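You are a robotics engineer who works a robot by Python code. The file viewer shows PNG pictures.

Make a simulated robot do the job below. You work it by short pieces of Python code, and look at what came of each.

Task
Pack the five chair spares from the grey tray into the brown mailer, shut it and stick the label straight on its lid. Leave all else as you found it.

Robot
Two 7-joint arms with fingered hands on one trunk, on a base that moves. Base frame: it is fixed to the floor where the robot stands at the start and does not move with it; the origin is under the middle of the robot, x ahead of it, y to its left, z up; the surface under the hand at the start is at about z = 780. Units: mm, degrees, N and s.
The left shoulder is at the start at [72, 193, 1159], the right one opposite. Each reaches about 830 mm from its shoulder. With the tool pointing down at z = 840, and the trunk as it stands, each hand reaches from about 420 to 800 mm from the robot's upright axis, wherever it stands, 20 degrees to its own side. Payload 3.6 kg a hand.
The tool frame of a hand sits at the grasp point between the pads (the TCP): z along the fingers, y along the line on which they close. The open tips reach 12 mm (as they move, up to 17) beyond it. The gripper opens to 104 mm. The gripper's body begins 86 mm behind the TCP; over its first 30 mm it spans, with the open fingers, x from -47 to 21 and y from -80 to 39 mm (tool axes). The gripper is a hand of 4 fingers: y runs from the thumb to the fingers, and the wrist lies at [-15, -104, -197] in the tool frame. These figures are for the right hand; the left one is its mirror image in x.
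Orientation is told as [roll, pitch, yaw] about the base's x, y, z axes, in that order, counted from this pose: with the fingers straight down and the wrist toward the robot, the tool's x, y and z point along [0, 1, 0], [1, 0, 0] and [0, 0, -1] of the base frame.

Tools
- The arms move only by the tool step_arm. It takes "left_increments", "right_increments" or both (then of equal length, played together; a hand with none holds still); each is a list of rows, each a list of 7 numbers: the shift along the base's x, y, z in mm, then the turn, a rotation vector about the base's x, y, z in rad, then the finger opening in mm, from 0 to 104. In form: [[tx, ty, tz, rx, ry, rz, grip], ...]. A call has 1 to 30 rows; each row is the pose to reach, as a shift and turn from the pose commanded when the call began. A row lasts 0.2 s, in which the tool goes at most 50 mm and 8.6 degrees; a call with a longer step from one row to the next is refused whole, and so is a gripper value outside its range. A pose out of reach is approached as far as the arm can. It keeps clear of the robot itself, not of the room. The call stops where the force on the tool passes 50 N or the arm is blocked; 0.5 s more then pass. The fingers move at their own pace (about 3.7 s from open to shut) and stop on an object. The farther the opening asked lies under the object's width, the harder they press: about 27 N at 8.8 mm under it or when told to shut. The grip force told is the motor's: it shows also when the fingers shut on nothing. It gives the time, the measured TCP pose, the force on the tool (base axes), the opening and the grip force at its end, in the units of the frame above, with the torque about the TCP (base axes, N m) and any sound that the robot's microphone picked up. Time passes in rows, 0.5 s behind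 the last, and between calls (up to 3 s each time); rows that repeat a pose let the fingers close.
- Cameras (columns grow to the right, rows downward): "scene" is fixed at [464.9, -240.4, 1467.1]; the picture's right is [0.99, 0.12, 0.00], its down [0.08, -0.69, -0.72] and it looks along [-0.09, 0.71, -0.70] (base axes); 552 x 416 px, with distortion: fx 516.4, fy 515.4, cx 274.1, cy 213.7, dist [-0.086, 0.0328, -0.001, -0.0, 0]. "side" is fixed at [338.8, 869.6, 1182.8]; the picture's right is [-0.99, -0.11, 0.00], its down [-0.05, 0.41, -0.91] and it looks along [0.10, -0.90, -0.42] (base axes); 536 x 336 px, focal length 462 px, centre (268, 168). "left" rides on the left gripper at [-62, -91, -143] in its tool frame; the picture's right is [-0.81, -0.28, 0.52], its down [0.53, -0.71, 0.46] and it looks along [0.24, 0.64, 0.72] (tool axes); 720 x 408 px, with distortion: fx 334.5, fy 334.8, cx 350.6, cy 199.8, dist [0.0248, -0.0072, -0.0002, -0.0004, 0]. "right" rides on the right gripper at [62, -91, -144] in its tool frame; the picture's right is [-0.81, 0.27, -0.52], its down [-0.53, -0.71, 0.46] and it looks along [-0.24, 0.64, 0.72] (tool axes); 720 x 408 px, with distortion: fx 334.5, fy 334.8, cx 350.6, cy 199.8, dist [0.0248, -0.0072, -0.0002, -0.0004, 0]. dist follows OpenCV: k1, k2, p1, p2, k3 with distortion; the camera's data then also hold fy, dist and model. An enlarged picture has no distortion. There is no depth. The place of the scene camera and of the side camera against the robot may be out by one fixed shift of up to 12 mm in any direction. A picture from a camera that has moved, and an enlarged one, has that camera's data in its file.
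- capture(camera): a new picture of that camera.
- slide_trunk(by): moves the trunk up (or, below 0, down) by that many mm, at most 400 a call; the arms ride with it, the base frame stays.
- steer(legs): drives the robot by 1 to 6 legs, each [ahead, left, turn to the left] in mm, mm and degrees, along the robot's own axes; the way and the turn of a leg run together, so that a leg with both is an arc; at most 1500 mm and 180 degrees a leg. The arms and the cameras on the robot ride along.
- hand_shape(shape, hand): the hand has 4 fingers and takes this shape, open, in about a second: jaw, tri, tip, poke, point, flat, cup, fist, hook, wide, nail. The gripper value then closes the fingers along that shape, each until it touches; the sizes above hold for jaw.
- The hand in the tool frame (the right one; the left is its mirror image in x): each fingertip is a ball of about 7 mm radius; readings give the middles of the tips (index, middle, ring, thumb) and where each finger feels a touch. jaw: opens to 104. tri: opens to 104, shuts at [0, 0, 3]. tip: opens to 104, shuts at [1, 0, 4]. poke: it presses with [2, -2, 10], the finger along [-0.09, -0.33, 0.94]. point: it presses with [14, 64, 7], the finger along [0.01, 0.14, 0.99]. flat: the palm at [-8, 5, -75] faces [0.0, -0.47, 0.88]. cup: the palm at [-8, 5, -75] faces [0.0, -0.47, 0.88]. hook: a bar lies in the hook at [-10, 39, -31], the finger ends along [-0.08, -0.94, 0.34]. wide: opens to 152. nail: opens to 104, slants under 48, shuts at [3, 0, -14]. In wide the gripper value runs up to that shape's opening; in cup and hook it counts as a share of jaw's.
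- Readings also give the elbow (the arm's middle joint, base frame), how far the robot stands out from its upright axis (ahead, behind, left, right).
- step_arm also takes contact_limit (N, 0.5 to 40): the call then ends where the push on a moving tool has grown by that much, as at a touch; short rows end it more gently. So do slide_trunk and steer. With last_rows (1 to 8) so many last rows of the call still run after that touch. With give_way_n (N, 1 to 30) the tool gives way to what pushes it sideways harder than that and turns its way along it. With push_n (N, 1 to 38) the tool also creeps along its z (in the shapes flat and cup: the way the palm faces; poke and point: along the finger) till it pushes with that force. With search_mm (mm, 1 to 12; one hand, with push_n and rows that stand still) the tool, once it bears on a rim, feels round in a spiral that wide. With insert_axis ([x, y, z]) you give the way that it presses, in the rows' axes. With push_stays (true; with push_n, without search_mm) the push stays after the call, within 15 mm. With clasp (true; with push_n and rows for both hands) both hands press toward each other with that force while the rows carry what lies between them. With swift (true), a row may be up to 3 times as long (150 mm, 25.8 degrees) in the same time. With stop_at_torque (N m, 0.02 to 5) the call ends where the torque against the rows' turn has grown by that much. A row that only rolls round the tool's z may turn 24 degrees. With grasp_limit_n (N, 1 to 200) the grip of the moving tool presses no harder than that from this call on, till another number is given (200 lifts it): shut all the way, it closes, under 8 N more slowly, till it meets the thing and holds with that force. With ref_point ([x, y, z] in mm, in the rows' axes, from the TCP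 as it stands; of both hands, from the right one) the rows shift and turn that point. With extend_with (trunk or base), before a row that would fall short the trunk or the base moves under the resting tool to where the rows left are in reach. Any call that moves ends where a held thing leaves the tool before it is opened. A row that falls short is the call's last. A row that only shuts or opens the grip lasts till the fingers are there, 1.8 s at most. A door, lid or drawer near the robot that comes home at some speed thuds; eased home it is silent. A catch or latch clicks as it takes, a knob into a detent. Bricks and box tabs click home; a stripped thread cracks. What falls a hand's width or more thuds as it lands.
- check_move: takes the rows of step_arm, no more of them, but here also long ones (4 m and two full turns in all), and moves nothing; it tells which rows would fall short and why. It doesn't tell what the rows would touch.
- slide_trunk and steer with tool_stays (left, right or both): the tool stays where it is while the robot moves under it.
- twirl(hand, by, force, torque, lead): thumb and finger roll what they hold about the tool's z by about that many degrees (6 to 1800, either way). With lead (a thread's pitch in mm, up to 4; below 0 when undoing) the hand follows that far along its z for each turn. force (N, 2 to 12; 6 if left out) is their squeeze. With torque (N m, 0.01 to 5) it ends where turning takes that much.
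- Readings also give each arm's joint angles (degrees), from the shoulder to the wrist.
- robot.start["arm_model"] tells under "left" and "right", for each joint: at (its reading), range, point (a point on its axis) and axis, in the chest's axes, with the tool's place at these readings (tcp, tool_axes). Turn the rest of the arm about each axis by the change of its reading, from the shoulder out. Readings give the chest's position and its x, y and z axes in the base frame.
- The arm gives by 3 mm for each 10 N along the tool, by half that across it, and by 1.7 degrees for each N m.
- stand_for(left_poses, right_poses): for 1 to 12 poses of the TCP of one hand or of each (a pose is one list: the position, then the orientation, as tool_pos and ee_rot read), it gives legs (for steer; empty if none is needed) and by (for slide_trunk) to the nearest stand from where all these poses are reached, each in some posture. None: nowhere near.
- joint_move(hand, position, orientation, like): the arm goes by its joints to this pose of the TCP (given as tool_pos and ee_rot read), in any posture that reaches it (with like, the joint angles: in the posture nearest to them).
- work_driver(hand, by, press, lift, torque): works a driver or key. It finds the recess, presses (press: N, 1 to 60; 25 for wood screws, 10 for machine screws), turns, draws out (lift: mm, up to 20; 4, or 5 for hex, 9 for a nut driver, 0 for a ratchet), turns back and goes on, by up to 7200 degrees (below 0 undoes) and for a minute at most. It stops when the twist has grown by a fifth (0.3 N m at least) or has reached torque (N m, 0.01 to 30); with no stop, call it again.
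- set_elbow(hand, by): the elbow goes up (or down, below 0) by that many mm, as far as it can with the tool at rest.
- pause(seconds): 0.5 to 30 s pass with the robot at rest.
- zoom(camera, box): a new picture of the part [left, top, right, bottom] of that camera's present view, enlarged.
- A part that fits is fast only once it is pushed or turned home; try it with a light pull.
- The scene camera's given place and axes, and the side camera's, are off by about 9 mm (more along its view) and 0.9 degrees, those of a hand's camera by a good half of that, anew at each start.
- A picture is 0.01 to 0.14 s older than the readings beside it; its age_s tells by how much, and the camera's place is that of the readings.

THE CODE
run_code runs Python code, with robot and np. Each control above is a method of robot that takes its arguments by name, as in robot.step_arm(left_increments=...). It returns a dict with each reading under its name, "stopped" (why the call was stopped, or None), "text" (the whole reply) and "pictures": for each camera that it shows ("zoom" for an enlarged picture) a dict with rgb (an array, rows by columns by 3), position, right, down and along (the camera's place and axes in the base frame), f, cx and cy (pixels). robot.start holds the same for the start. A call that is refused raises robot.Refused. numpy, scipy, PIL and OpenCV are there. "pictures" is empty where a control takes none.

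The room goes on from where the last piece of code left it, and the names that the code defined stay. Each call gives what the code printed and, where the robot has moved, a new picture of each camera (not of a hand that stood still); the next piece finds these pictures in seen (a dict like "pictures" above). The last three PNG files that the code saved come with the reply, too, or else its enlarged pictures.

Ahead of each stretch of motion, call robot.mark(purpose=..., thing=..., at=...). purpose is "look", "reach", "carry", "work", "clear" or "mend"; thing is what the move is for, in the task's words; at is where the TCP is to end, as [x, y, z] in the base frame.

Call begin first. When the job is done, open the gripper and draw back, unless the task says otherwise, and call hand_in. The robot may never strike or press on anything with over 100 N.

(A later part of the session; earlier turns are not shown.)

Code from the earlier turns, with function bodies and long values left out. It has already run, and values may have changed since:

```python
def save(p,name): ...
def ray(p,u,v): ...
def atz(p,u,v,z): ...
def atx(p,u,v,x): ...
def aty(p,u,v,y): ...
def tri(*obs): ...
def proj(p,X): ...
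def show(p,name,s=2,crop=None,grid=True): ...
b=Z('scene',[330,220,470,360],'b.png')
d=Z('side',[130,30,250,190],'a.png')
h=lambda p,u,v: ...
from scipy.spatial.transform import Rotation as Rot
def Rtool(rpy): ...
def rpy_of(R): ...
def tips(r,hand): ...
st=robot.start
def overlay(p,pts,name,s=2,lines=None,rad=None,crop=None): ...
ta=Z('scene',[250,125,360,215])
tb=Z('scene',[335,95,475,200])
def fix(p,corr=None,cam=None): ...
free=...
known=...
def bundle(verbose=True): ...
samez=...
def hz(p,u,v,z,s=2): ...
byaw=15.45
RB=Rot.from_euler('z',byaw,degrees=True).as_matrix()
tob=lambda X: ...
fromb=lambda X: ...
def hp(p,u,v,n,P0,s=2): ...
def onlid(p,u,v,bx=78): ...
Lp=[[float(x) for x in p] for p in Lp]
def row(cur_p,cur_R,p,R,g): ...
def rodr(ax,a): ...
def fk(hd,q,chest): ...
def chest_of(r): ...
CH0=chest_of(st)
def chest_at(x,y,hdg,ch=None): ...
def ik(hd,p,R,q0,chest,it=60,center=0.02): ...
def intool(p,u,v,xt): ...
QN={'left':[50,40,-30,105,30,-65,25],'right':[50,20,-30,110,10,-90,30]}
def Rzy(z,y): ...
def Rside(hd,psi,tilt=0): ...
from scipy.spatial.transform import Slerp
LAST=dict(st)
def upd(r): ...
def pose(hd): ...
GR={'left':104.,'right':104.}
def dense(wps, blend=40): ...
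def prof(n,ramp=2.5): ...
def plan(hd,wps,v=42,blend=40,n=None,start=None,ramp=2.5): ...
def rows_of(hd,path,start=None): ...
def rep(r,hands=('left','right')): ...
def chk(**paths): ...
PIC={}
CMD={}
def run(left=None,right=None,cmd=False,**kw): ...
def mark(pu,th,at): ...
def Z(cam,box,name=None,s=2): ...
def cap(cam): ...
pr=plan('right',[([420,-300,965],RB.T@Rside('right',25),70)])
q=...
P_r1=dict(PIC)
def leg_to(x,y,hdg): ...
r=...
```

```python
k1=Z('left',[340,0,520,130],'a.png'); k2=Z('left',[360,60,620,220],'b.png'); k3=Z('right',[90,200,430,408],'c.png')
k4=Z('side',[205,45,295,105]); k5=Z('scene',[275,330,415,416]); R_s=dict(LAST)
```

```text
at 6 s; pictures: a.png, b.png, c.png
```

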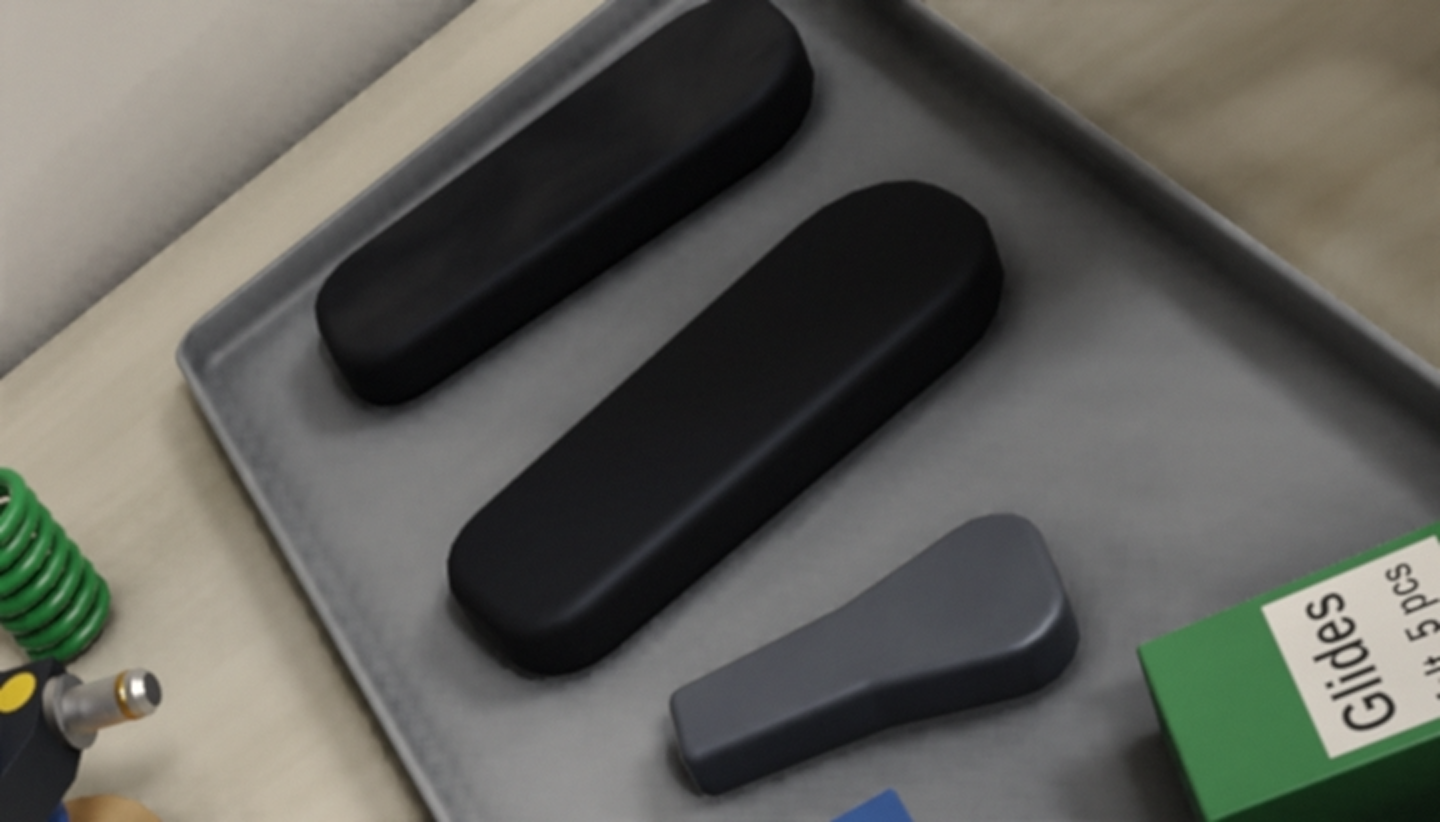

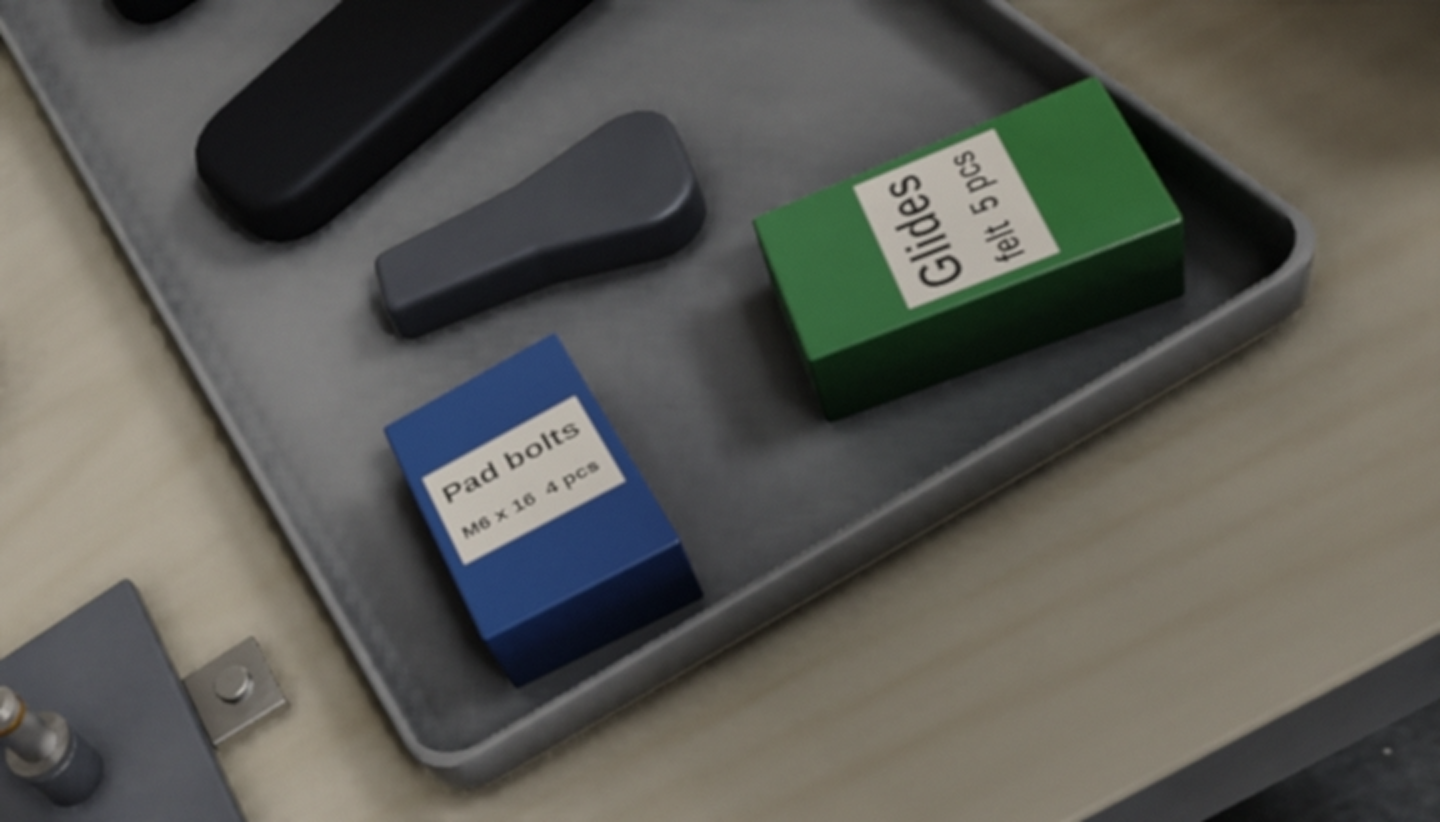

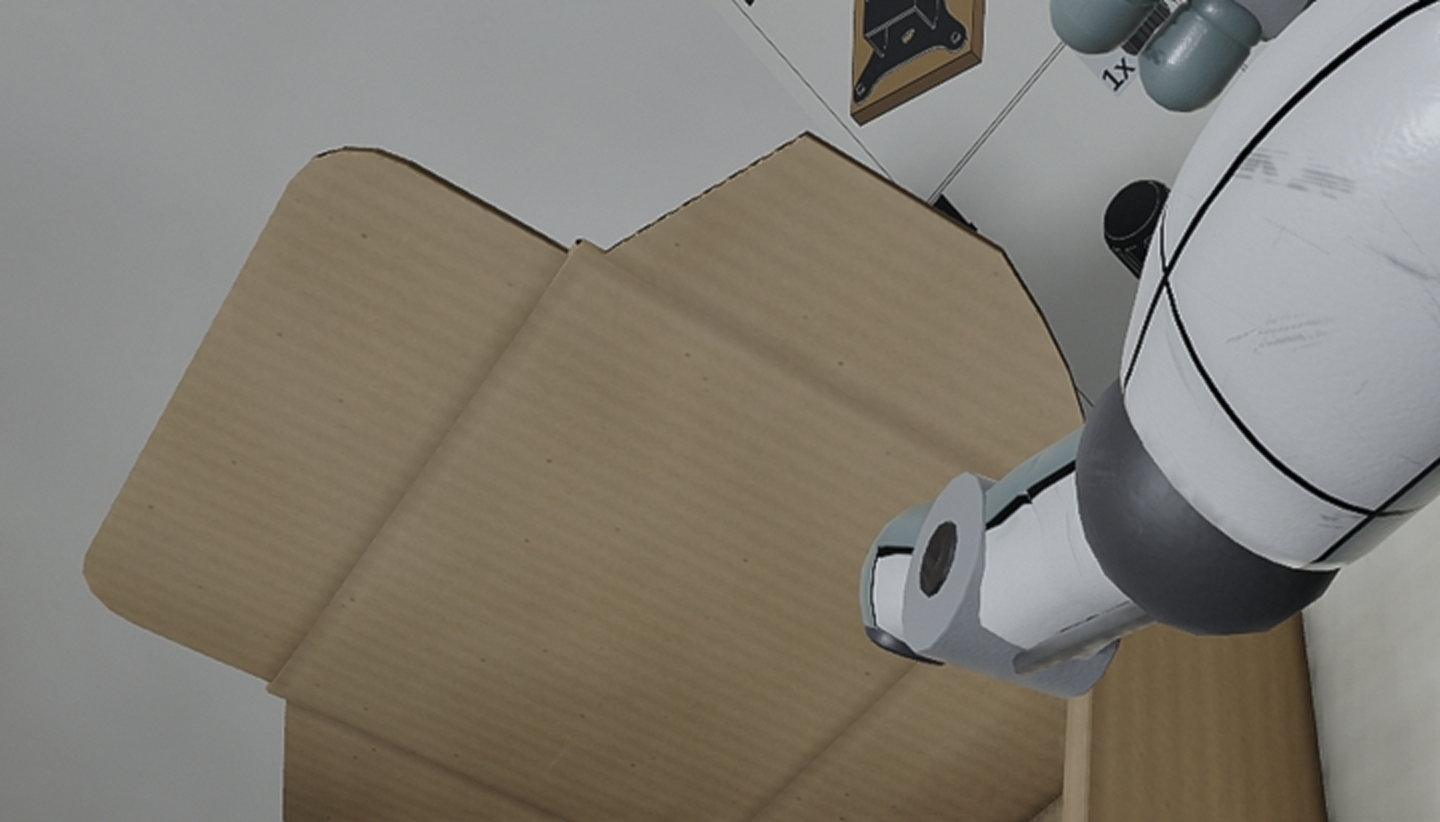

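```python
T2=np.vstack([tips(LAST,'left'),tips(LAST,'right')])
k6=Z('scene',[135,5,235,80])
overlay(fix(k4),T2,'a.png',rad=7);overlay(fix(k5),T2,'b.png',rad=7);overlay(fix(k6),T2,'c.png',rad=7)
```

```text
at 6 s; pictures: a.png, b.png, c.png
```

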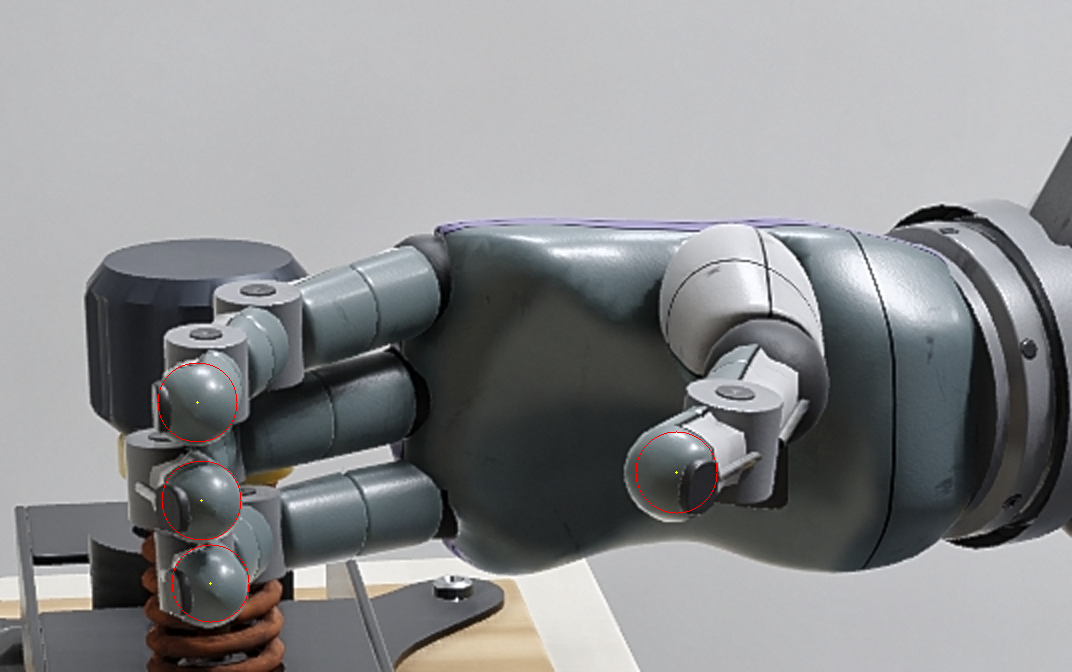

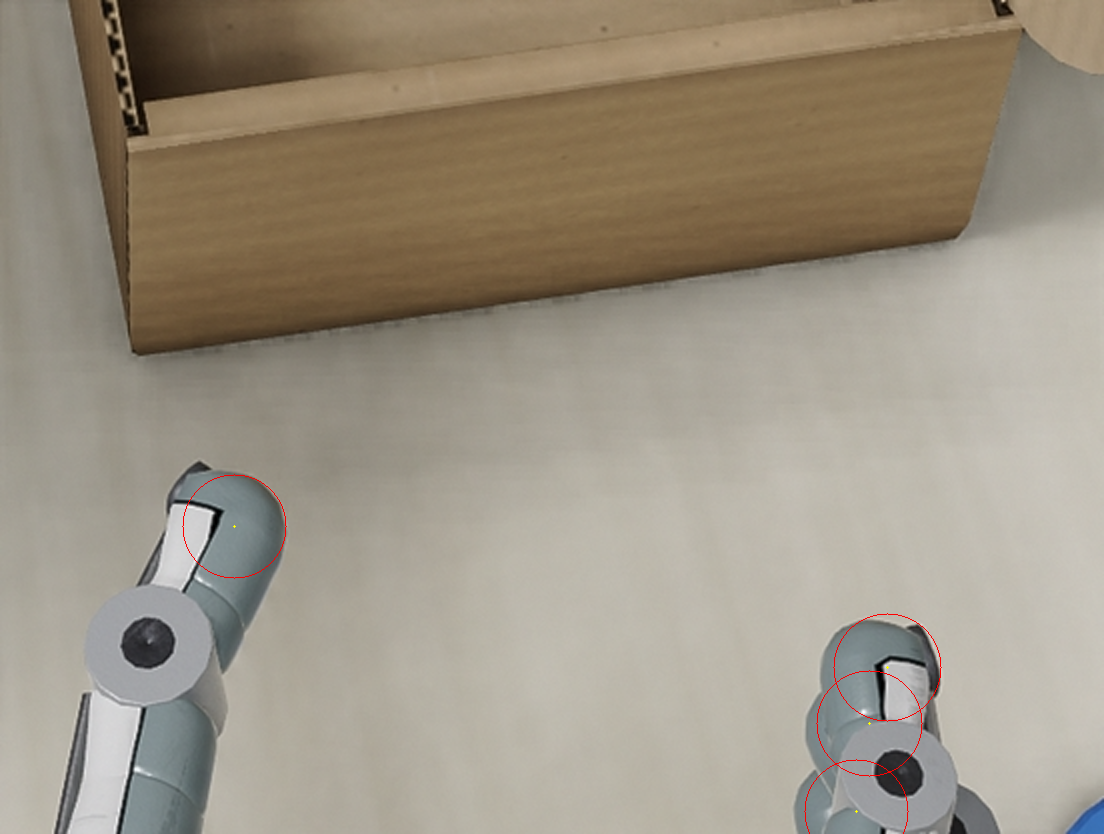

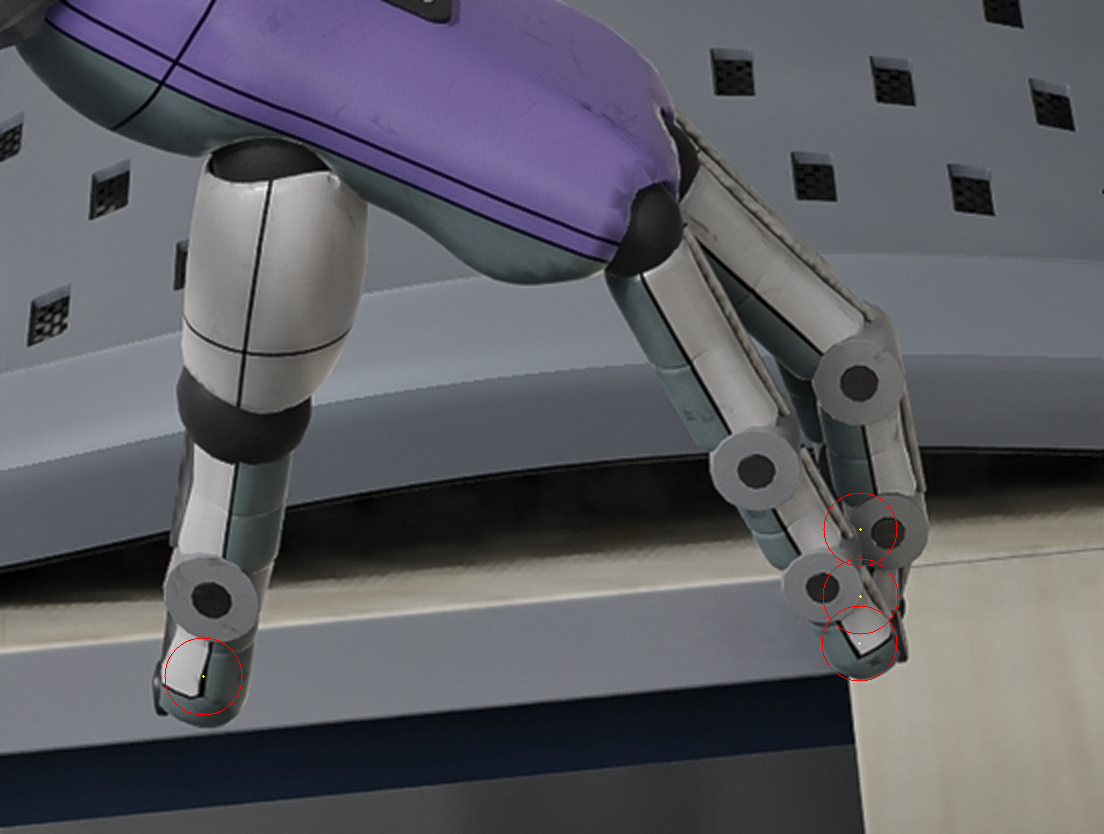

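```python
known+=[(T2[4],h(k4,198,402)),(T2[5],h(k4,201,500)),(T2[7],h(k4,671,475)),(T2[7],h(k5,227,527)),(T2[4],h(k5,876,672)),(T2[3],h(k6,203,683)),(T2[0],h(k6,861,640))]
free['FRt'].append(h(k5,128,140)); free['FRb'].append(h(k5,132,356))
free['gr1'].append(h(k2,1182,218));free['gr2'].append(h(k2,1095,76));free['grl1'].append(h(k2,1060,251));free['grl2'].append(h(k2,993,129))
free['gr3']=[h(ta,488,452),h(k2,752,220)];free['gr4']=[h(ta,279,437),h(k2,810,360)]
free['grb']=[h(ta,238,742),h(k2,1184,293)]
free['bl1'].append(h(k2,486,640));free['bl2'].append(h(k2,384,430));free['bll1'].append(h(k2,466,565));free['bll2'].append(h(k2,422,479))
free['bl3']=[h(ta,467,308),h(k2,554,334)];free['bl4']=[h(ta,150,324),h(k2,680,541)];free['blb']=[h(ta,156,405),h(k2,703,597)]
free['bolt'].append(h(k2,233,681));free['jig'].append(h(k2,128,578))
free['lidL'].append(h(k3,267,691));free['lidR']=[h(b,672,134),h(k3,578,241)];free['flapRtip'].append(h(k3,806,132));free['flapRlow'].append(h(k3,1003,250))
samez[1]+=['gr3','gr4'];samez[2]+=['bl3','bl4']
XB=bundle()
for z in (800,803):
    print('pad1 far top',z,[hz(k1,*q,z) for q in [(455,540),(480,512),(640,365),(810,222),(850,195),(900,181),(950,190),(985,215),(450,575)]])
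    print('pad1 near top',[hz(k1,*q,z) for q in [(560,625),(740,465),(930,305)]])
    print('pad2 far top',z,[hz(k1,*q,z) for q in [(320,285),(350,255),(500,148),(660,30),(318,310),(795,30)]])
    print('pad2 near top',[hz(k1,*q,z) for q in [(410,355),(590,225),(740,128)]])
print('pad1 bot',[hz(k1,*q,784) for q in [(455,605),(520,665),(560,674),(600,655),(780,510),(960,355),(998,305)]])
print('pad2 bot',[hz(k1,*q,784) for q in [(355,392),(390,404),(425,390),(600,272),(770,158),(810,105)]])
print('lever far top',[hz(k1,*q,797) for q in [(672,695),(840,608),(970,520),(1025,518),(1060,600),(875,685),(692,755)]])
print('lever bot',[hz(k1,*q,784) for q in [(708,794),(890,728),(1030,692),(1078,645)]])
```

```text
FLt [349.2 374.2 856.7] [2.3, 0.8, 0.6]
FRt [414.6 136.3 856.2] [0.4, 0.2, 0.2]
BLt [502.5 417.7 856.5] [0.4, 0.5, 0.5]
BRt [569.8 177.5 856.4] [0.3, 0.2]
FLb [349.7 374.9 782.7] [0.8, 0.9]
FRb [415.7 135.5 783.3] [0.9, 0.5, 0.9]
BRb [570.4 177.7 783.1] [0.3, 0.3]
lidL [ 505.6  404.9 1010.9] [0.5, 0.2, 0.8, 0.3]
lidR [ 565.2  188.2 1011.2] [0.1, 0.3]
flapLtip [488.8 466.8 981.3] [0.2, 0.2]
flapRtip [582.1 127.2 981.4] [0.3, 0.7, 0.8]
flapRlow [583.1 128.2 923. ] [0.1, 0.8, 0.8]
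gr1 [339.3 468.3 808.4] [0.5, 0.9, 0.3]
gr2 [384.  468.3 808.5] [0.3, 0.3, 0.2]
grl1 [342.7 489.2 808.6] [0.3, 0.6, 0.5]
grl2 [381.1 489.  808.7] [0.2, 0.7, 0.4]
bl1 [299.5 616.7 808.8] [0.2, 0.2, 0.4]
bl2 [368.1 628.4 808.7] [0.1, 0.7, 0.8]
bll1 [320.3 617.6 808.9] [0.1, 0.9, 0.6]
bll2 [348.2 622.6 808.9] [0.3, 0.8, 0.3]
bolt [326.9 683.5 788.5] [0.2, 0.5, 0.5]
jig [370.6 709.5 787.7] [0.3, 0.9, 0.6]
lab1 [482.2 -88.8 854.5] [0.4, 0.3]
lab2 [ 498.3 -164.   854.3] [0.2, 0.1]
gr3 [384.7 537.6 808.4] [0.3, 0.3]
gr4 [339.9 537.8 808.5] [0.1, 0.1]
grb [339.9 468.2 784.7] [0.4, 0.4]
bl3 [375.4 585.2 808.7] [0.3, 0.4]
bl4 [306.6 573.2 808.8] [0.0, 0.0]
blb [306.9 573.6 785.4] [0.1, 0.1]
known [210.2 402.9 983.3] scene [-0.3 -0.6]
known [327.4 396.  981.4] scene [-0.8  0.7]
known [210.2 402.9 983.3] side [0.9 0.2]
known [330.  430.5 985.7] side [-0.4 -0.1]
known [543.8  15.6 917.6] side [-0.3  0.6]
known [426.4   8.7 917.5] side [-0.1  0.4]
known [327.4 396.  981.4] left [ 0.2 -0.1]
known [328.6 413.3 981.5] left [ 0.1 -0.4]
known [543.8  15.6 917.6] right [-0.4 -0.8]
known [543.8  -2.3 916.5] right [-0.5 -0.1]
known [526.    0.5 970.8] side [-0.3  0. ]
known [526.    0.8 953.7] side [-0.1  0. ]
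known [441.5  13.1 964.2] side [ 0.8 -0.4]
known [441.5  13.1 964.2] scene [-0.3  0.3]
known [526.    0.5 970.8] scene [ 0.2 -0.2]
known [ 93.2 626.  983. ] scene [ 0.4 -0.7]
known [207.8 651.  981.1] scene [0.1 0.6]
{'scene': [-6.35, -4.49, 1.96, -0.71, -1.57, 0.84], 'side': [4.87, -6.12, 4.61, 0.08, -0.18, -0.13], 'left': [1.29, -0.4, 1.43, -0.06, -0.3, -0.37], 'right': [1.59, -1.13, 3.57, -0.21, 0.16, -0.24]} table 782.9774268401983
pad1 far top 800 [array([514.9, 665.1, 800. ]), array([520.3, 657.7, 800. ]), array([543.1, 612.3, 800. ]), array([562.1, 566.2, 800. ]), array([564.1, 556. , 800. ]), array([559.6, 545.1, 800. ]), array([547.4, 536.2, 800. ]), array([533. , 531.7, 800. ]), array([503.6, 667.7, 800. ])]
pad1 near top [array([469.5, 643.6, 800. ]), array([492.4, 596.4, 800. ]), array([513. , 548.6, 800. ])]
pad2 far top 800 [array([647.1, 692.6, 800. ]), array([652.9, 682.5, 800. ]), array([661.9, 634.6, 800. ]), array([672.7, 585.8, 800. ]), array([636.2, 694.1, 800. ]), array([638.9, 554.7, 800. ])]
pad2 near top [array([594.4, 669.3, 800. ]), array([606.7, 615.9, 800. ]), array([611.9, 574.4, 800. ])]
pad1 far top 803 [array([510.9, 664.1, 803. ]), array([516.2, 656.8, 803. ]), array([538.9, 611.8, 803. ]), array([557.6, 566.1, 803. ]), array([559.6, 556. , 803. ]), array([555.2, 545.2, 803. ]), array([543.1, 536.4, 803. ]), array([528.8, 531.9, 803. ]), array([499.7, 666.7, 803. ])]
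pad1 near top [array([465.9, 642.8, 803. ]), array([488.6, 596. , 803. ]), array([509.1, 548.7, 803. ])]
pad2 far top 803 [array([641.9, 691.4, 803. ]), array([647.7, 681.3, 803. ]), array([656.5, 633.9, 803. ]), array([667.2, 585.5, 803. ]), array([631.1, 692.8, 803. ]), array([633.8, 554.7, 803. ])]
pad2 near top [array([589.7, 668.3, 803. ]), array([601.8, 615.4, 803. ]), array([607. , 574.2, 803. ])]
pad1 bot [array([512.7, 673.1, 784. ]), array([481.6, 659.3, 784. ]), array([472.6, 650.2, 784. ]), array([472.7, 640. , 784. ]), array([491.6, 592.7, 784. ]), array([513.1, 546.2, 784. ]), array([523. , 535.3, 784. ])]
pad2 bot [array([616.7, 692.5, 784. ]), array([603.3, 682.7, 784. ]), array([601.2, 672.2, 784. ]), array([610.6, 619.2, 784. ]), array([618.9, 570.7, 784. ]), array([631.3, 557.5, 784. ])]
lever far top [array([436.2, 623.3, 797. ]), array([439.2, 585.3, 797. ]), array([447.2, 556.1, 797. ]), array([440.8, 546.4, 797. ]), array([415.2, 546. , 797. ]), array([414.1, 583.2, 797. ]), array([416.8, 622. , 797. ])]
lever bot [array([417.2, 623.2, 784. ]), array([414., 584., 784.]), array([407.9, 556.7, 784. ]), array([414.7, 545.5, 784. ])]
at 6 s; pictures: none, as the robot has not moved
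```

```python
def Rz(a_): return Rot.from_euler('z',a_,degrees=True).as_matrix()
def rect(cx,cy,yaw,w,l,z):
    return np.array([[-w/2,-l/2,0],[w/2,-l/2,0],[w/2,l/2,0],[-w/2,l/2,0],[-w/2,-l/2,0]])@Rz(yaw).T+[cx,cy,z]
OB={'pad1':(515.5,602,24.5,55,140,785,803),'pad2':(633,623.5,12,55,140,785,803),'lever':(425,583,1.5,24,80,785,799),'green':(362,503,-0.3,45,70,785,808.6),'blue':(337.4,600.9,-80.4,44,70,785,808.8)}
Ls=[rect(*o[:5],z) for o in OB.values() for z in o[5:]]
def bright(p,g=0.55):
    q=dict(p);q['rgb']=(255*(p['rgb']/255.)**g).astype(np.uint8);return q
overlay(bright(fix(k1)),None,'a.png',lines=Ls);overlay(bright(fix(tb)),None,'b.png',lines=Ls);overlay(fix(ta),None,'c.png',lines=Ls)
print('rim',tri(h(fix(k2),1300,240),h(fix(ta),172,745)), tri(h(fix(k1),184,345),h(fix(tb),738,250)))
print([hz(k2,*q,797) for q in [(1300,240),(900,500),(440,757),(250,460),(1130,95)]],[hz(tb,*q,797) for q in [(880,470),(1005,680)]])
```

```text
rim (array([329.8, 451.2, 799.9]), [1.2, 1.2]) (array([657. , 738.3, 799.8]), [0.4, 0.4])
[array([333.4, 450.7, 797. ]), array([306.4, 531.6, 797. ]), array([281.6, 634.5, 797. ]), array([385.8, 667.1, 797. ]), array([385.8, 461.4, 797. ])] [array([687.1, 644.2, 797. ]), array([708.9, 560.6, 797. ])]
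at 6 s; pictures: a.png, b.png, c.png
```

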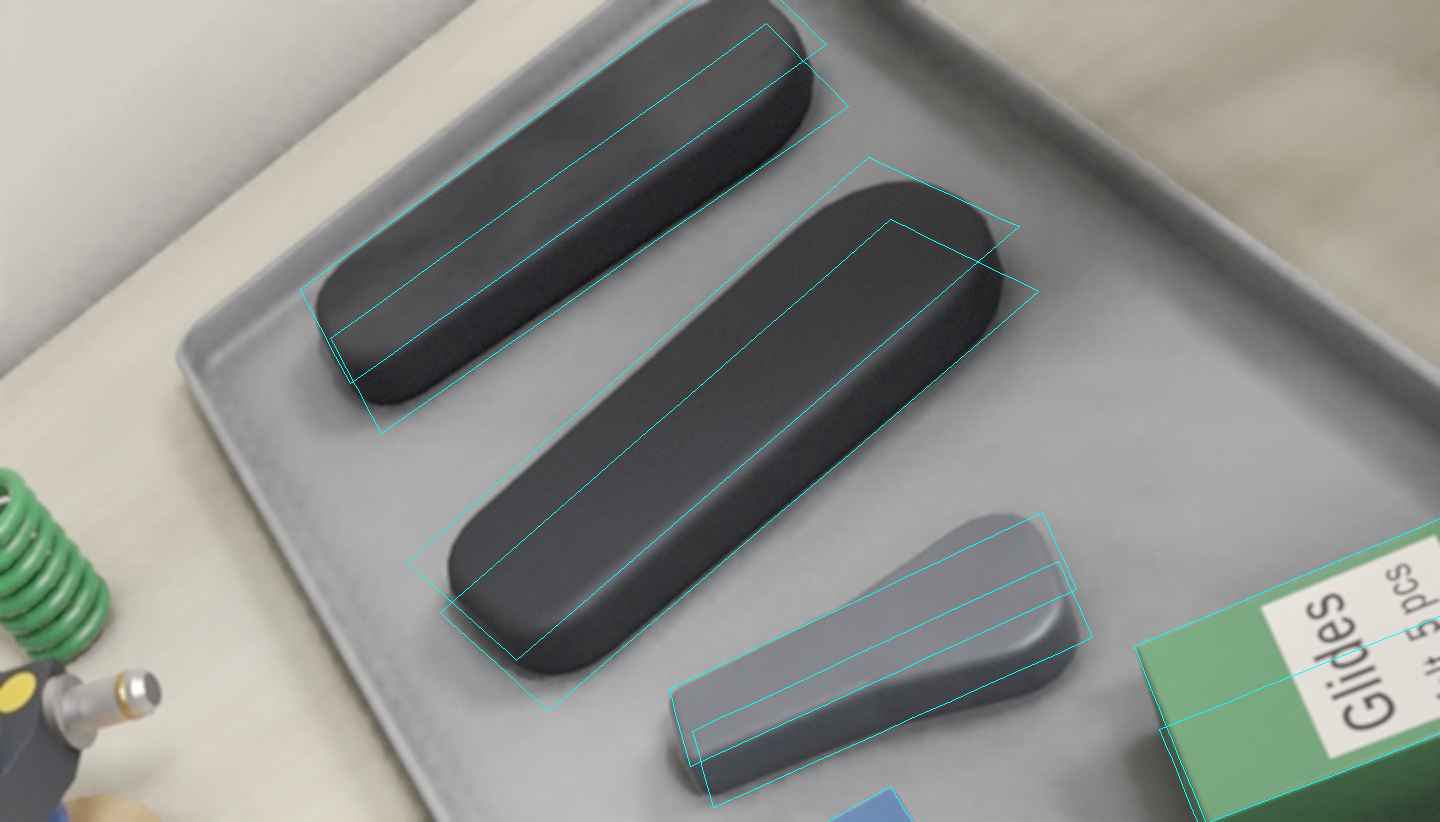

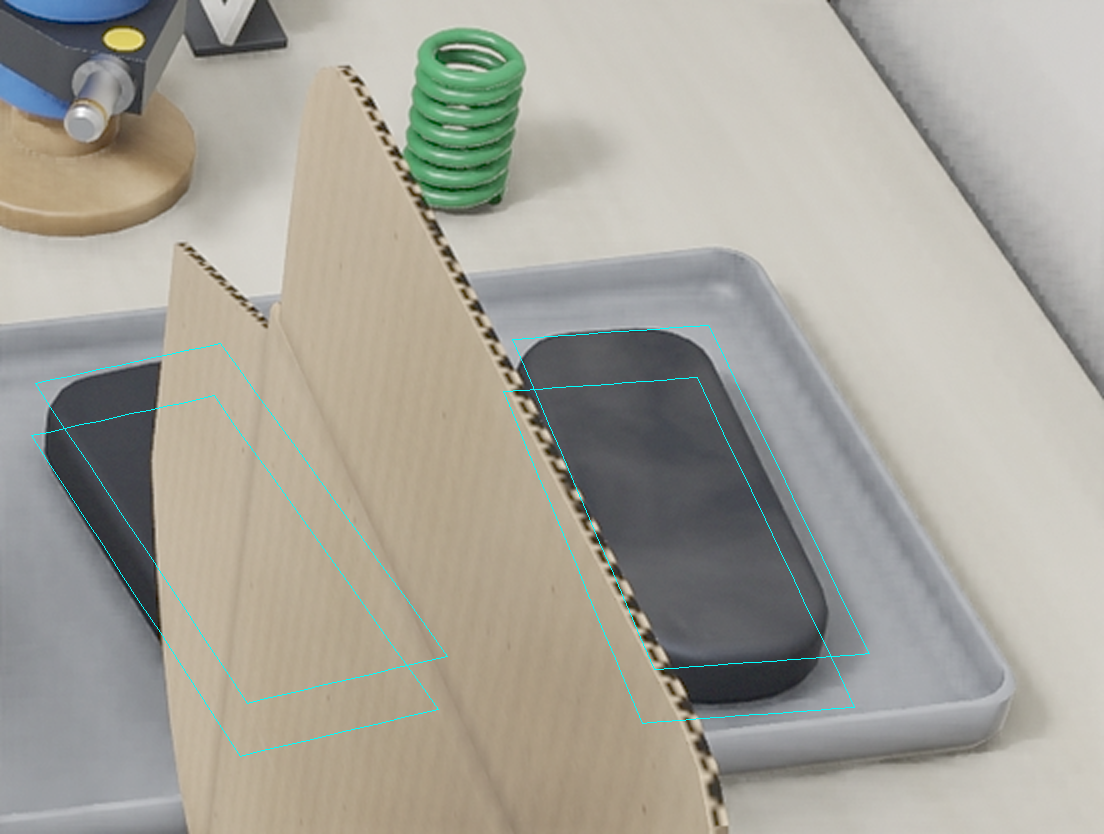

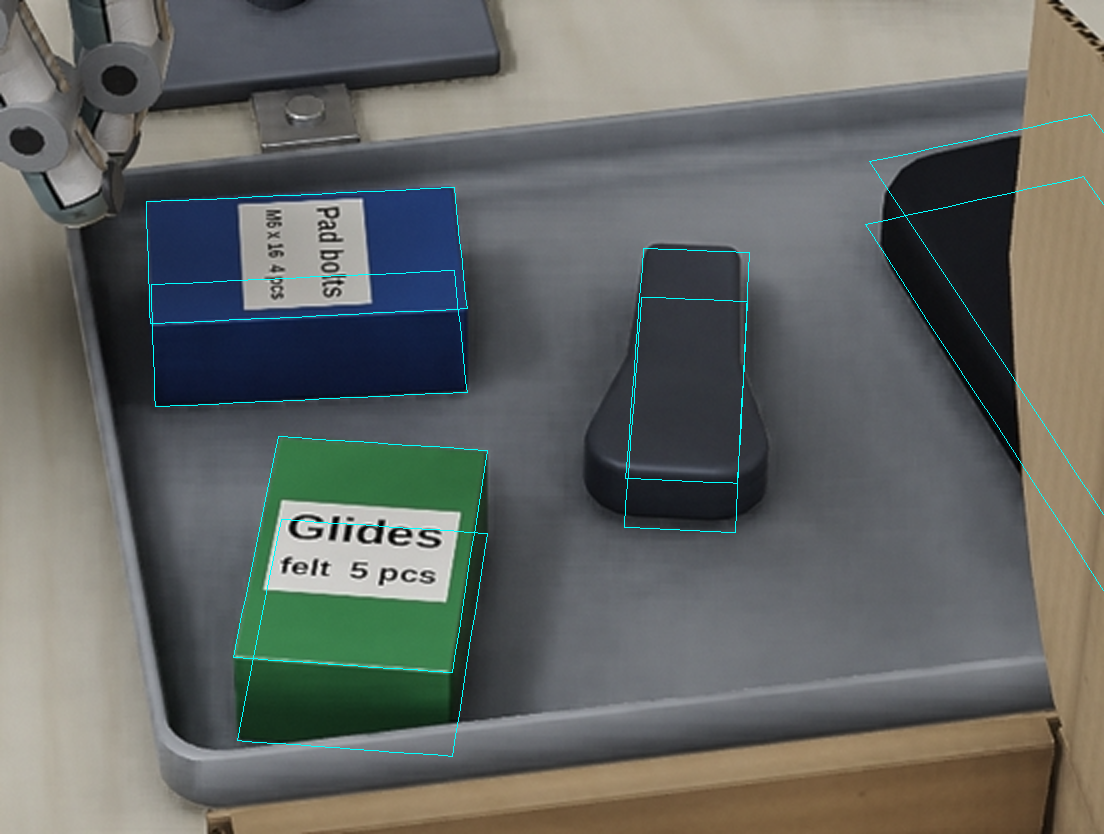

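```python
OB['pad1']=(515,602,24,54,138,785,803);OB['pad2']=(631,624.5,11.5,54,138,785,803)
BC=(XB['FLt']+XB['FRt']+XB['BLt']+XB['BRt'])/4;B0=np.array([BC[0],BC[1],0]);print(B0,[tob(XB[k]) for k in ('FLt','FRt','BLt','BRt','FLb','FRb','BRb','lidL','lidR','flapLtip','flapRtip')])
Rd=lambda yaw,pitch=0:Rtool([0,pitch,yaw])
def sim(hd,path,q=None,verbose=0):
    q=LAST[hd+'_joint angles'] if q is None else q; ch=chest_of(LAST); worst=0;out=[]
    for i,w in enumerate(path):
        q,ep,eo,P=ik(hd,np.array(w[0]),w[1],q,ch,it=14);worst=max(worst,ep);out.append(P)
        if verbose and (i%verbose==0 or i==len(path)-1):print('   ',tob(w[0]).round(),q.round(),round(ep),'elbow',tob(P[3]).round(),'wrist',tob(P[5]).round())
    return q,worst,out
seq=[([334.4,600.4,800],-80.4),([334,600,895],-80),(fromb([0,66,895]),-74.5),(fromb([0,66,800]),-74.5),(fromb([0,66,885]),-74.5),([362,500,885],0),([362,500,800],0),([362,500,895],0),(fromb([0,66,895]),-74.5),(fromb([0,66,825]),-74.5),(fromb([0,66,885]),-74.5),(fromb([0,300,885]),15),([515,602,798],24),(fromb([0,290,890]),15),(fromb([0,-28,890]),15),(fromb([0,-28,798]),15)]
def simseq(q,cur,seq):
    for p,y in seq:
        pa=plan('left',[(p,Rd(y),50)],start=cur);q,wr,o=sim('left',pa,q);cur=(np.array(p,float),Rd(y));print(tob(p).round(),y,q.round(),round(wr),tob(o[-1][3]).round())
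simseq(None,pose('left'),seq)
ch=chest_of(LAST)
qg,ep,eo,P=ik('left',np.array([334.4,600.4,880]),Rd(-80.4),QN['left'],ch);print('goal',qg,ep)
q0=np.array(LAST['left_joint angles'])
for t in np.linspace(0,1,9):
    p,R,P,A=fk('left',q0+(qg-q0)*t,ch);print(p,rpy_of(R),P[3])
simseq(qg,(np.array([334.4,600.4,880]),Rd(-80.4)),seq)
```

```text
[459.  276.4   0. ] [array([-79.8, 123.5, 856.7]), array([ -80.1, -123.2,  856.2]), array([ 79.6, 124.5, 856.5]), array([  80.4, -124.8,  856.4]), array([-79.1, 124. , 782.7]), array([ -79.3, -124.3,  783.3]), array([  81. , -124.9,  783.1]), array([  79.1,  111.4, 1010.9]), array([  78.8, -113.3, 1011.2]), array([ 79.4, 175.6, 981.3]), array([  78.8, -176.6,  981.4])]
[-34. 345. 800.] -80.4 [ -51.  117.   43.   86.  145.  -55. -106.] 0 [-239.  493. 1166.]
[-34. 345. 895.] -80 [-37. 110.  46.  94. 138. -65. -93.] 0 [-274.  509. 1192.]
[ -0.  66. 895.] -74.5 [-48. 143.  61. 103. 124. -37. -47.] 0 [-137.  391. 1202.]
[ -0.  66. 800.] -74.5 [-61. 146.  59.  96. 121. -30. -52.] 0 [-125.  376. 1145.]
[ -0.  66. 885.] -74.5 [-51. 143.  62. 102. 122. -37. -46.] 0 [-136.  392. 1191.]
[-34. 241. 885.] 0 [-33. 112.  40. 135.  42. -47.  70.] 0 [-272.  506. 1202.]
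[-34. 241. 800.] 0 [-46. 119.  35. 128.  19. -41.  90.] 0 [-230.  487. 1178.]
[-34. 241. 895.] 0 [-20. 118.  26. 136.  41. -42.  78.] 0 [-263.  493. 1242.]
[ -0.  66. 895.] -74.5 [-43. 146.  53. 103. -47.  33. 127.] 0 [-135.  380. 1225.]
[ -0.  66. 825.] -74.5 [-54. 147.  54.  98. -53.  29. 126.] 0 [-124.  374. 1175.]
[ -0.  66. 885.] -74.5 [-46. 145.  56. 102. -51.  33. 129.] 0 [-134.  383. 1211.]
[  0. 300. 885.] 15 [-12. 130.   9. 128.  33. -34. 103.] 0 [-242.  458. 1293.]
[141. 299. 798.] 24 [-49. 140.  37.  89.  48. -32.  93.] 0 [-149.  410. 1189.]
[  0. 290. 890.] 15 [-23. 115.  30. 129.  44. -47.  82.] 0 [-267.  499. 1228.]
[ -0. -28. 890.] 15 [-66. 147.  81. 124.  41. -72.  98.] 46 [-122.  369. 1130.]
[ -0. -28. 798.] 15 [-66. 147.  66. 119.  31. -59. 106.] 64 [-124.  371. 1123.]
goal [ 67.4  66.3 -36.7  92.5 108.1 -87.7 -78.8] 4.2537719614005497e-13
[150.6 640.6 983.5] [-0.1 -0.1 15.7] [-190.2  576.9 1020.7]
[188.5 623.5 961.9] [-4.5 -0.4  1.1] [-153.7  595.   998.8]
[225.1 604.4 945.3] [ -6.8  -2.  -13.6] [-115.4  612.   986.4]
[257.9 586.  932.2] [ -7.1  -3.7 -28. ] [-77.8 627.7 983.2]
[285.2 571.4 920.8] [ -6.   -4.7 -41.6] [-42.7 641.9 988.3]
[306.4 563.5 909.8] [ -4.3  -4.6 -54. ] [ -12.1  654.5 1000.3]
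[321.6 564.9 898.9] [ -2.5  -3.6 -64.7] [  13.   665.3 1017.6]
[331.  577.1 888.7] [ -1.1  -2.  -73.5] [  31.8  674.5 1038.7]
[334.4 600.4 880. ] [ -0.   -0.  -80.4] [  43.7  682.1 1061.8]
[-34. 345. 800.] -80.4 [ 62.  62. -40.  86. 104. -81. -87.] 0 [-292.  491. 1035.]
[-34. 345. 895.] -80 [ 70.  68. -39.  94. 110. -88. -77.] 0 [-292.  505. 1072.]
[ -0.  66. 895.] -74.5 [ 86.  36. -58. 103.  87. -75. -34.] 0 [-166.  387. 1026.]
[ -0.  66. 800.] -74.5 [ 78.  35. -62.  96.  82. -66. -43.] 0 [-185.  380.  991.]
[ -0.  66. 885.] -74.5 [ 86.  36. -60. 102.  87. -73. -35.] 0 [-167.  389. 1026.]
[-34. 241. 885.] 0 [ 69.  72. -52. 135.  47. -66.  47.] 0 [-308.  512. 1078.]
[-34. 241. 800.] 0 [ 60.  68. -58. 128.  32. -56.  50.] 0 [-313.  503. 1046.]
[-34. 241. 895.] 0 [ 71.  72. -52. 136.  48. -67.  47.] 0 [-307.  513. 1082.]
[ -0.  66. 895.] -74.5 [ 90.  38. -63. 103.  89. -71. -34.] 0 [-162.  393. 1041.]
[ -0.  66. 825.] -74.5 [ 83.  37. -66.  98.  85. -65. -40.] 0 [-175.  389. 1013.]
[ -0.  66. 885.] -74.5 [ 89.  38. -64. 102.  89. -70. -35.] 0 [-164.  394. 1038.]
[  0. 300. 885.] 15 [ 74.  75. -56. 128.  45. -66.  56.] 0 [-312.  517. 1094.]
[141. 299. 798.] 24 [ 78.  48. -60.  89.  36. -61.  51.] 0 [-216.  439. 1022.]
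[  0. 290. 890.] 15 [ 75.  73. -56. 129.  45. -68.  57.] 0 [-305.  514. 1091.]
[ -0. -28. 890.] 15 [  97.   15.  -82.  112.   33. -100.   87.] 0 [-110.  274. 1046.]
[ -0. -28. 798.] 15 [ 92.  15. -93. 106.  26. -89.  92.] 0 [-122.  276. 1019.]
at 6 s; pictures: none, as the robot has not moved
```

```python
def graspP(name,dx,z,dy=0):
    o=OB[name];R=Rd(o[2]);return np.array([o[0],o[1],z])+R[:,0]*dx+R[:,1]*dy,R
pb_,Rb_=graspP('blue',-4,801,0.5);print(pb_)
mark('reach','chair spare: blue box of pad bolts',pb_)
r=upd(robot.joint_move(hand='left',position=[float(pb_[0]),float(pb_[1]),880.],orientation=[0,0,-80.4],like=[62,58,-28,92,104,-92,-77]));rep(r,['left'])
m1=Z('scene',[225,60,345,190]);overlay(fix(m1),tips(LAST,'left'),'a.png',rad=7,lines=[rect(*OB['blue'][:5],808.8)])
```

```text
[333.5 599.7 801. ]
t 9.5 stopped: None
left pos [333.6, 600.0, 881.1] box [-34.7 345.3 881.1] rot [0.0, -0.1, -80.6] F [0.5, 0.5, 0.2] M [-0.02, 0.03, 0.01] w 103.6 gf 0.1 
   q [60.7, 61.7, -25.0, 92.7, 103.0, -93.6, -77.3] elbow [-293.9  492.6 1039.3] tips [[-6.2, 57.7, 4.0], [11.1, 58.9, 3.9], [28.3, 60.3, -0.3], [0.5, -59.5, 2.1]]
at 10 s; pictures: scene, left, side, a.png
```

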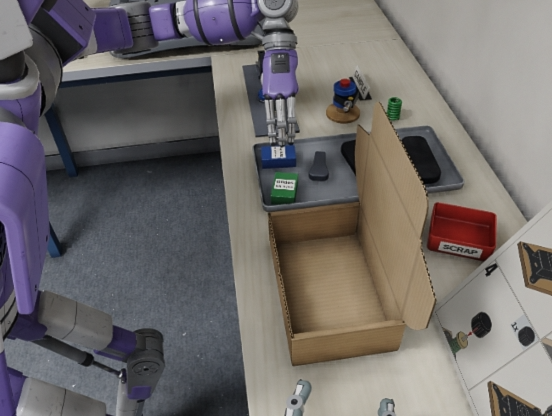

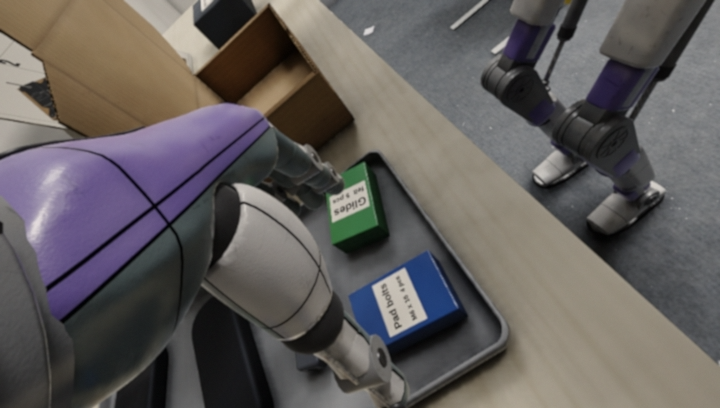

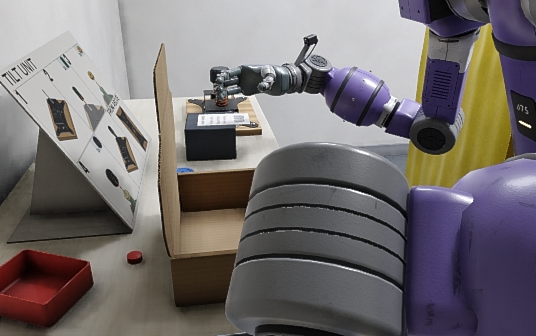

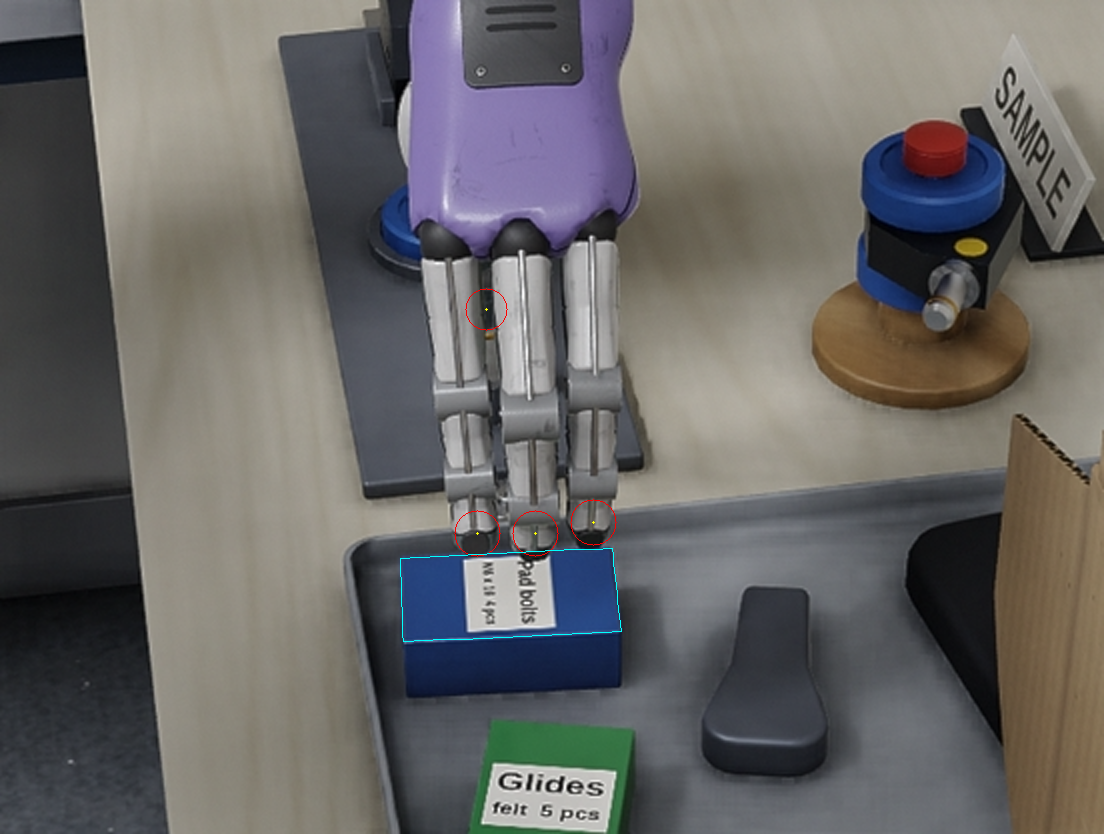

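```python
pl=cap('left');print([hz(pl,*q,808.8,1) for q in [(349,295),(428,252),(459,306)]],XB['bl3'],XB['bl4'],XB['bl1'])
def setg(path,g): return [(w[0],w[1],g) for w in path]
pa=setg(plan('left',[(pb_,Rb_,54)],n=11),54)
r=run(left=pa)
if not r['stopped'] and np.linalg.norm(r['left_ft_force'])<4:
    r=run(left=[(pb_,Rb_,0)],cmd=True,grasp_limit_n=10)
print(r['text'])
```

```text
[array([373.9, 585.6, 808.8]), array([307.1, 575.6, 808.8]), array([298.5, 616.3, 808.8])] [375.4 585.2 808.7] [306.6 573.2 808.8] [299.5 616.7 808.8]
t 12.2 stopped: None
left pos [333.2, 600.0, 799.1] box [-35.1 345.4 799.1] rot [-0.1, 0.0, -80.2] F [-1.0, -0.4, -0.1] M [-0.01, -0.02, -0.02] w 53.6 gf 0.0 
   q [54.6, 57.4, -27.2, 86.7, 97.7, -87.1, -85.0] elbow [-298.7  481.1 1005.2] tips [[-5.7, 33.8, 4.3], [10.7, 34.7, 2.8], [26.9, 35.3, -0.2], [-0.2, -34.0, 3.0]]
  * left joints allow a turn about the tool's z of : [120.0, -160.0]
t 13.7 stopped: None
left pos [333.1, 599.9, 799.3] box [-35.2 345.3 799.3] rot [-0.1, 0.0, -80.2] F [0.8, -0.9, -0.2] M [0.0, 0.03, 0.03] w 39.0 gf 10.6 
   q [54.6, 57.4, -27.2, 86.7, 97.8, -87.1, -85.0] elbow [-298.7  481.1 1005.2] tips [[-5.8, 26.1, 3.6], [11.4, 27.1, 4.2], [27.9, 25.6, -0.2], [-1.1, -29.3, 3.7]]
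  * left_mean force : [-0.08, 0.21, 0.37]
  * left_touch : [[-5.8, 22.4, 4.2], [11.9, 21.4, 4.1], [27.0, 21.4, 0.1], [-0.9, -21.9, 2.4]]
  * right_mean force : [0.16, 0.13, -0.24]
  * left joints allow a turn about the tool's z of : [120.0, -160.0]
t: 13.7
left_tool_pos: [333.1, 599.9, 799.3]
left_ee_rot: [-0.1, 0.0, -80.2]
left_ft_force: [0.8, -0.9, -0.2]
left_mean force: [-0.08, 0.21, 0.37]
left_moment: [0.0, 0.03, 0.03]
left_gripper_width: 39.0
left_grasp_force: 10.6
left_shape: jaw
left_fingertips: [[-5.8, 26.1, 3.6], [11.4, 27.1, 4.2], [27.9, 25.6, -0.2], [-1.1, -29.3, 3.7]]
left_touch: [[-5.8, 22.4, 4.2], [11.9, 21.4, 4.1], [27.0, 21.4, 0.1], [-0.9, -21.9, 2.4]]
left_joint angles: [54.6, 57.4, -27.2, 86.7, 97.8, -87.1, -85.0]
left_elbow: [43.0, 660.6, 1005.2]
right_tool_pos: [483.6, 3.3, 964.8]
right_ee_rot: [90.0, -0.2, -9.3]
right_ft_force: [-0.4, 0.8, 1.0]
right_mean force: [0.16, 0.13, -0.24]
right_moment: [0.06, 0.01, 0.01]
right_gripper_width: 70.0
right_grasp_force: 0.0
right_shape: jaw
right_fingertips: [[5.9, 42.4, 4.2], [-11.2, 42.3, 4.5], [-27.4, 43.2, -0.2], [-0.5, -43.1, 3.1]]
right_joint angles: [13.0, 13.1, 42.5, 117.1, 99.5, -61.9, 25.1]
right_elbow: [85.1, -88.8, 863.1]
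left joints allow a turn about the tool's z of: [120.0, -160.0]
trunk travel left (down, up): [-392.0, 144.0]
robot x, y, heading: [0.4, 179.4, 15.7]
stands out: [504.0, 260.0, 533.0, 495.0]
chest position: [51.1, 195.0, 1167.5]
chest axes: [[0.8433, 0.2353, -0.4831], [-0.2688, 0.9632, 0.0], [0.4654, 0.1298, 0.8755]]
at 14 s; pictures: scene, left, side
```

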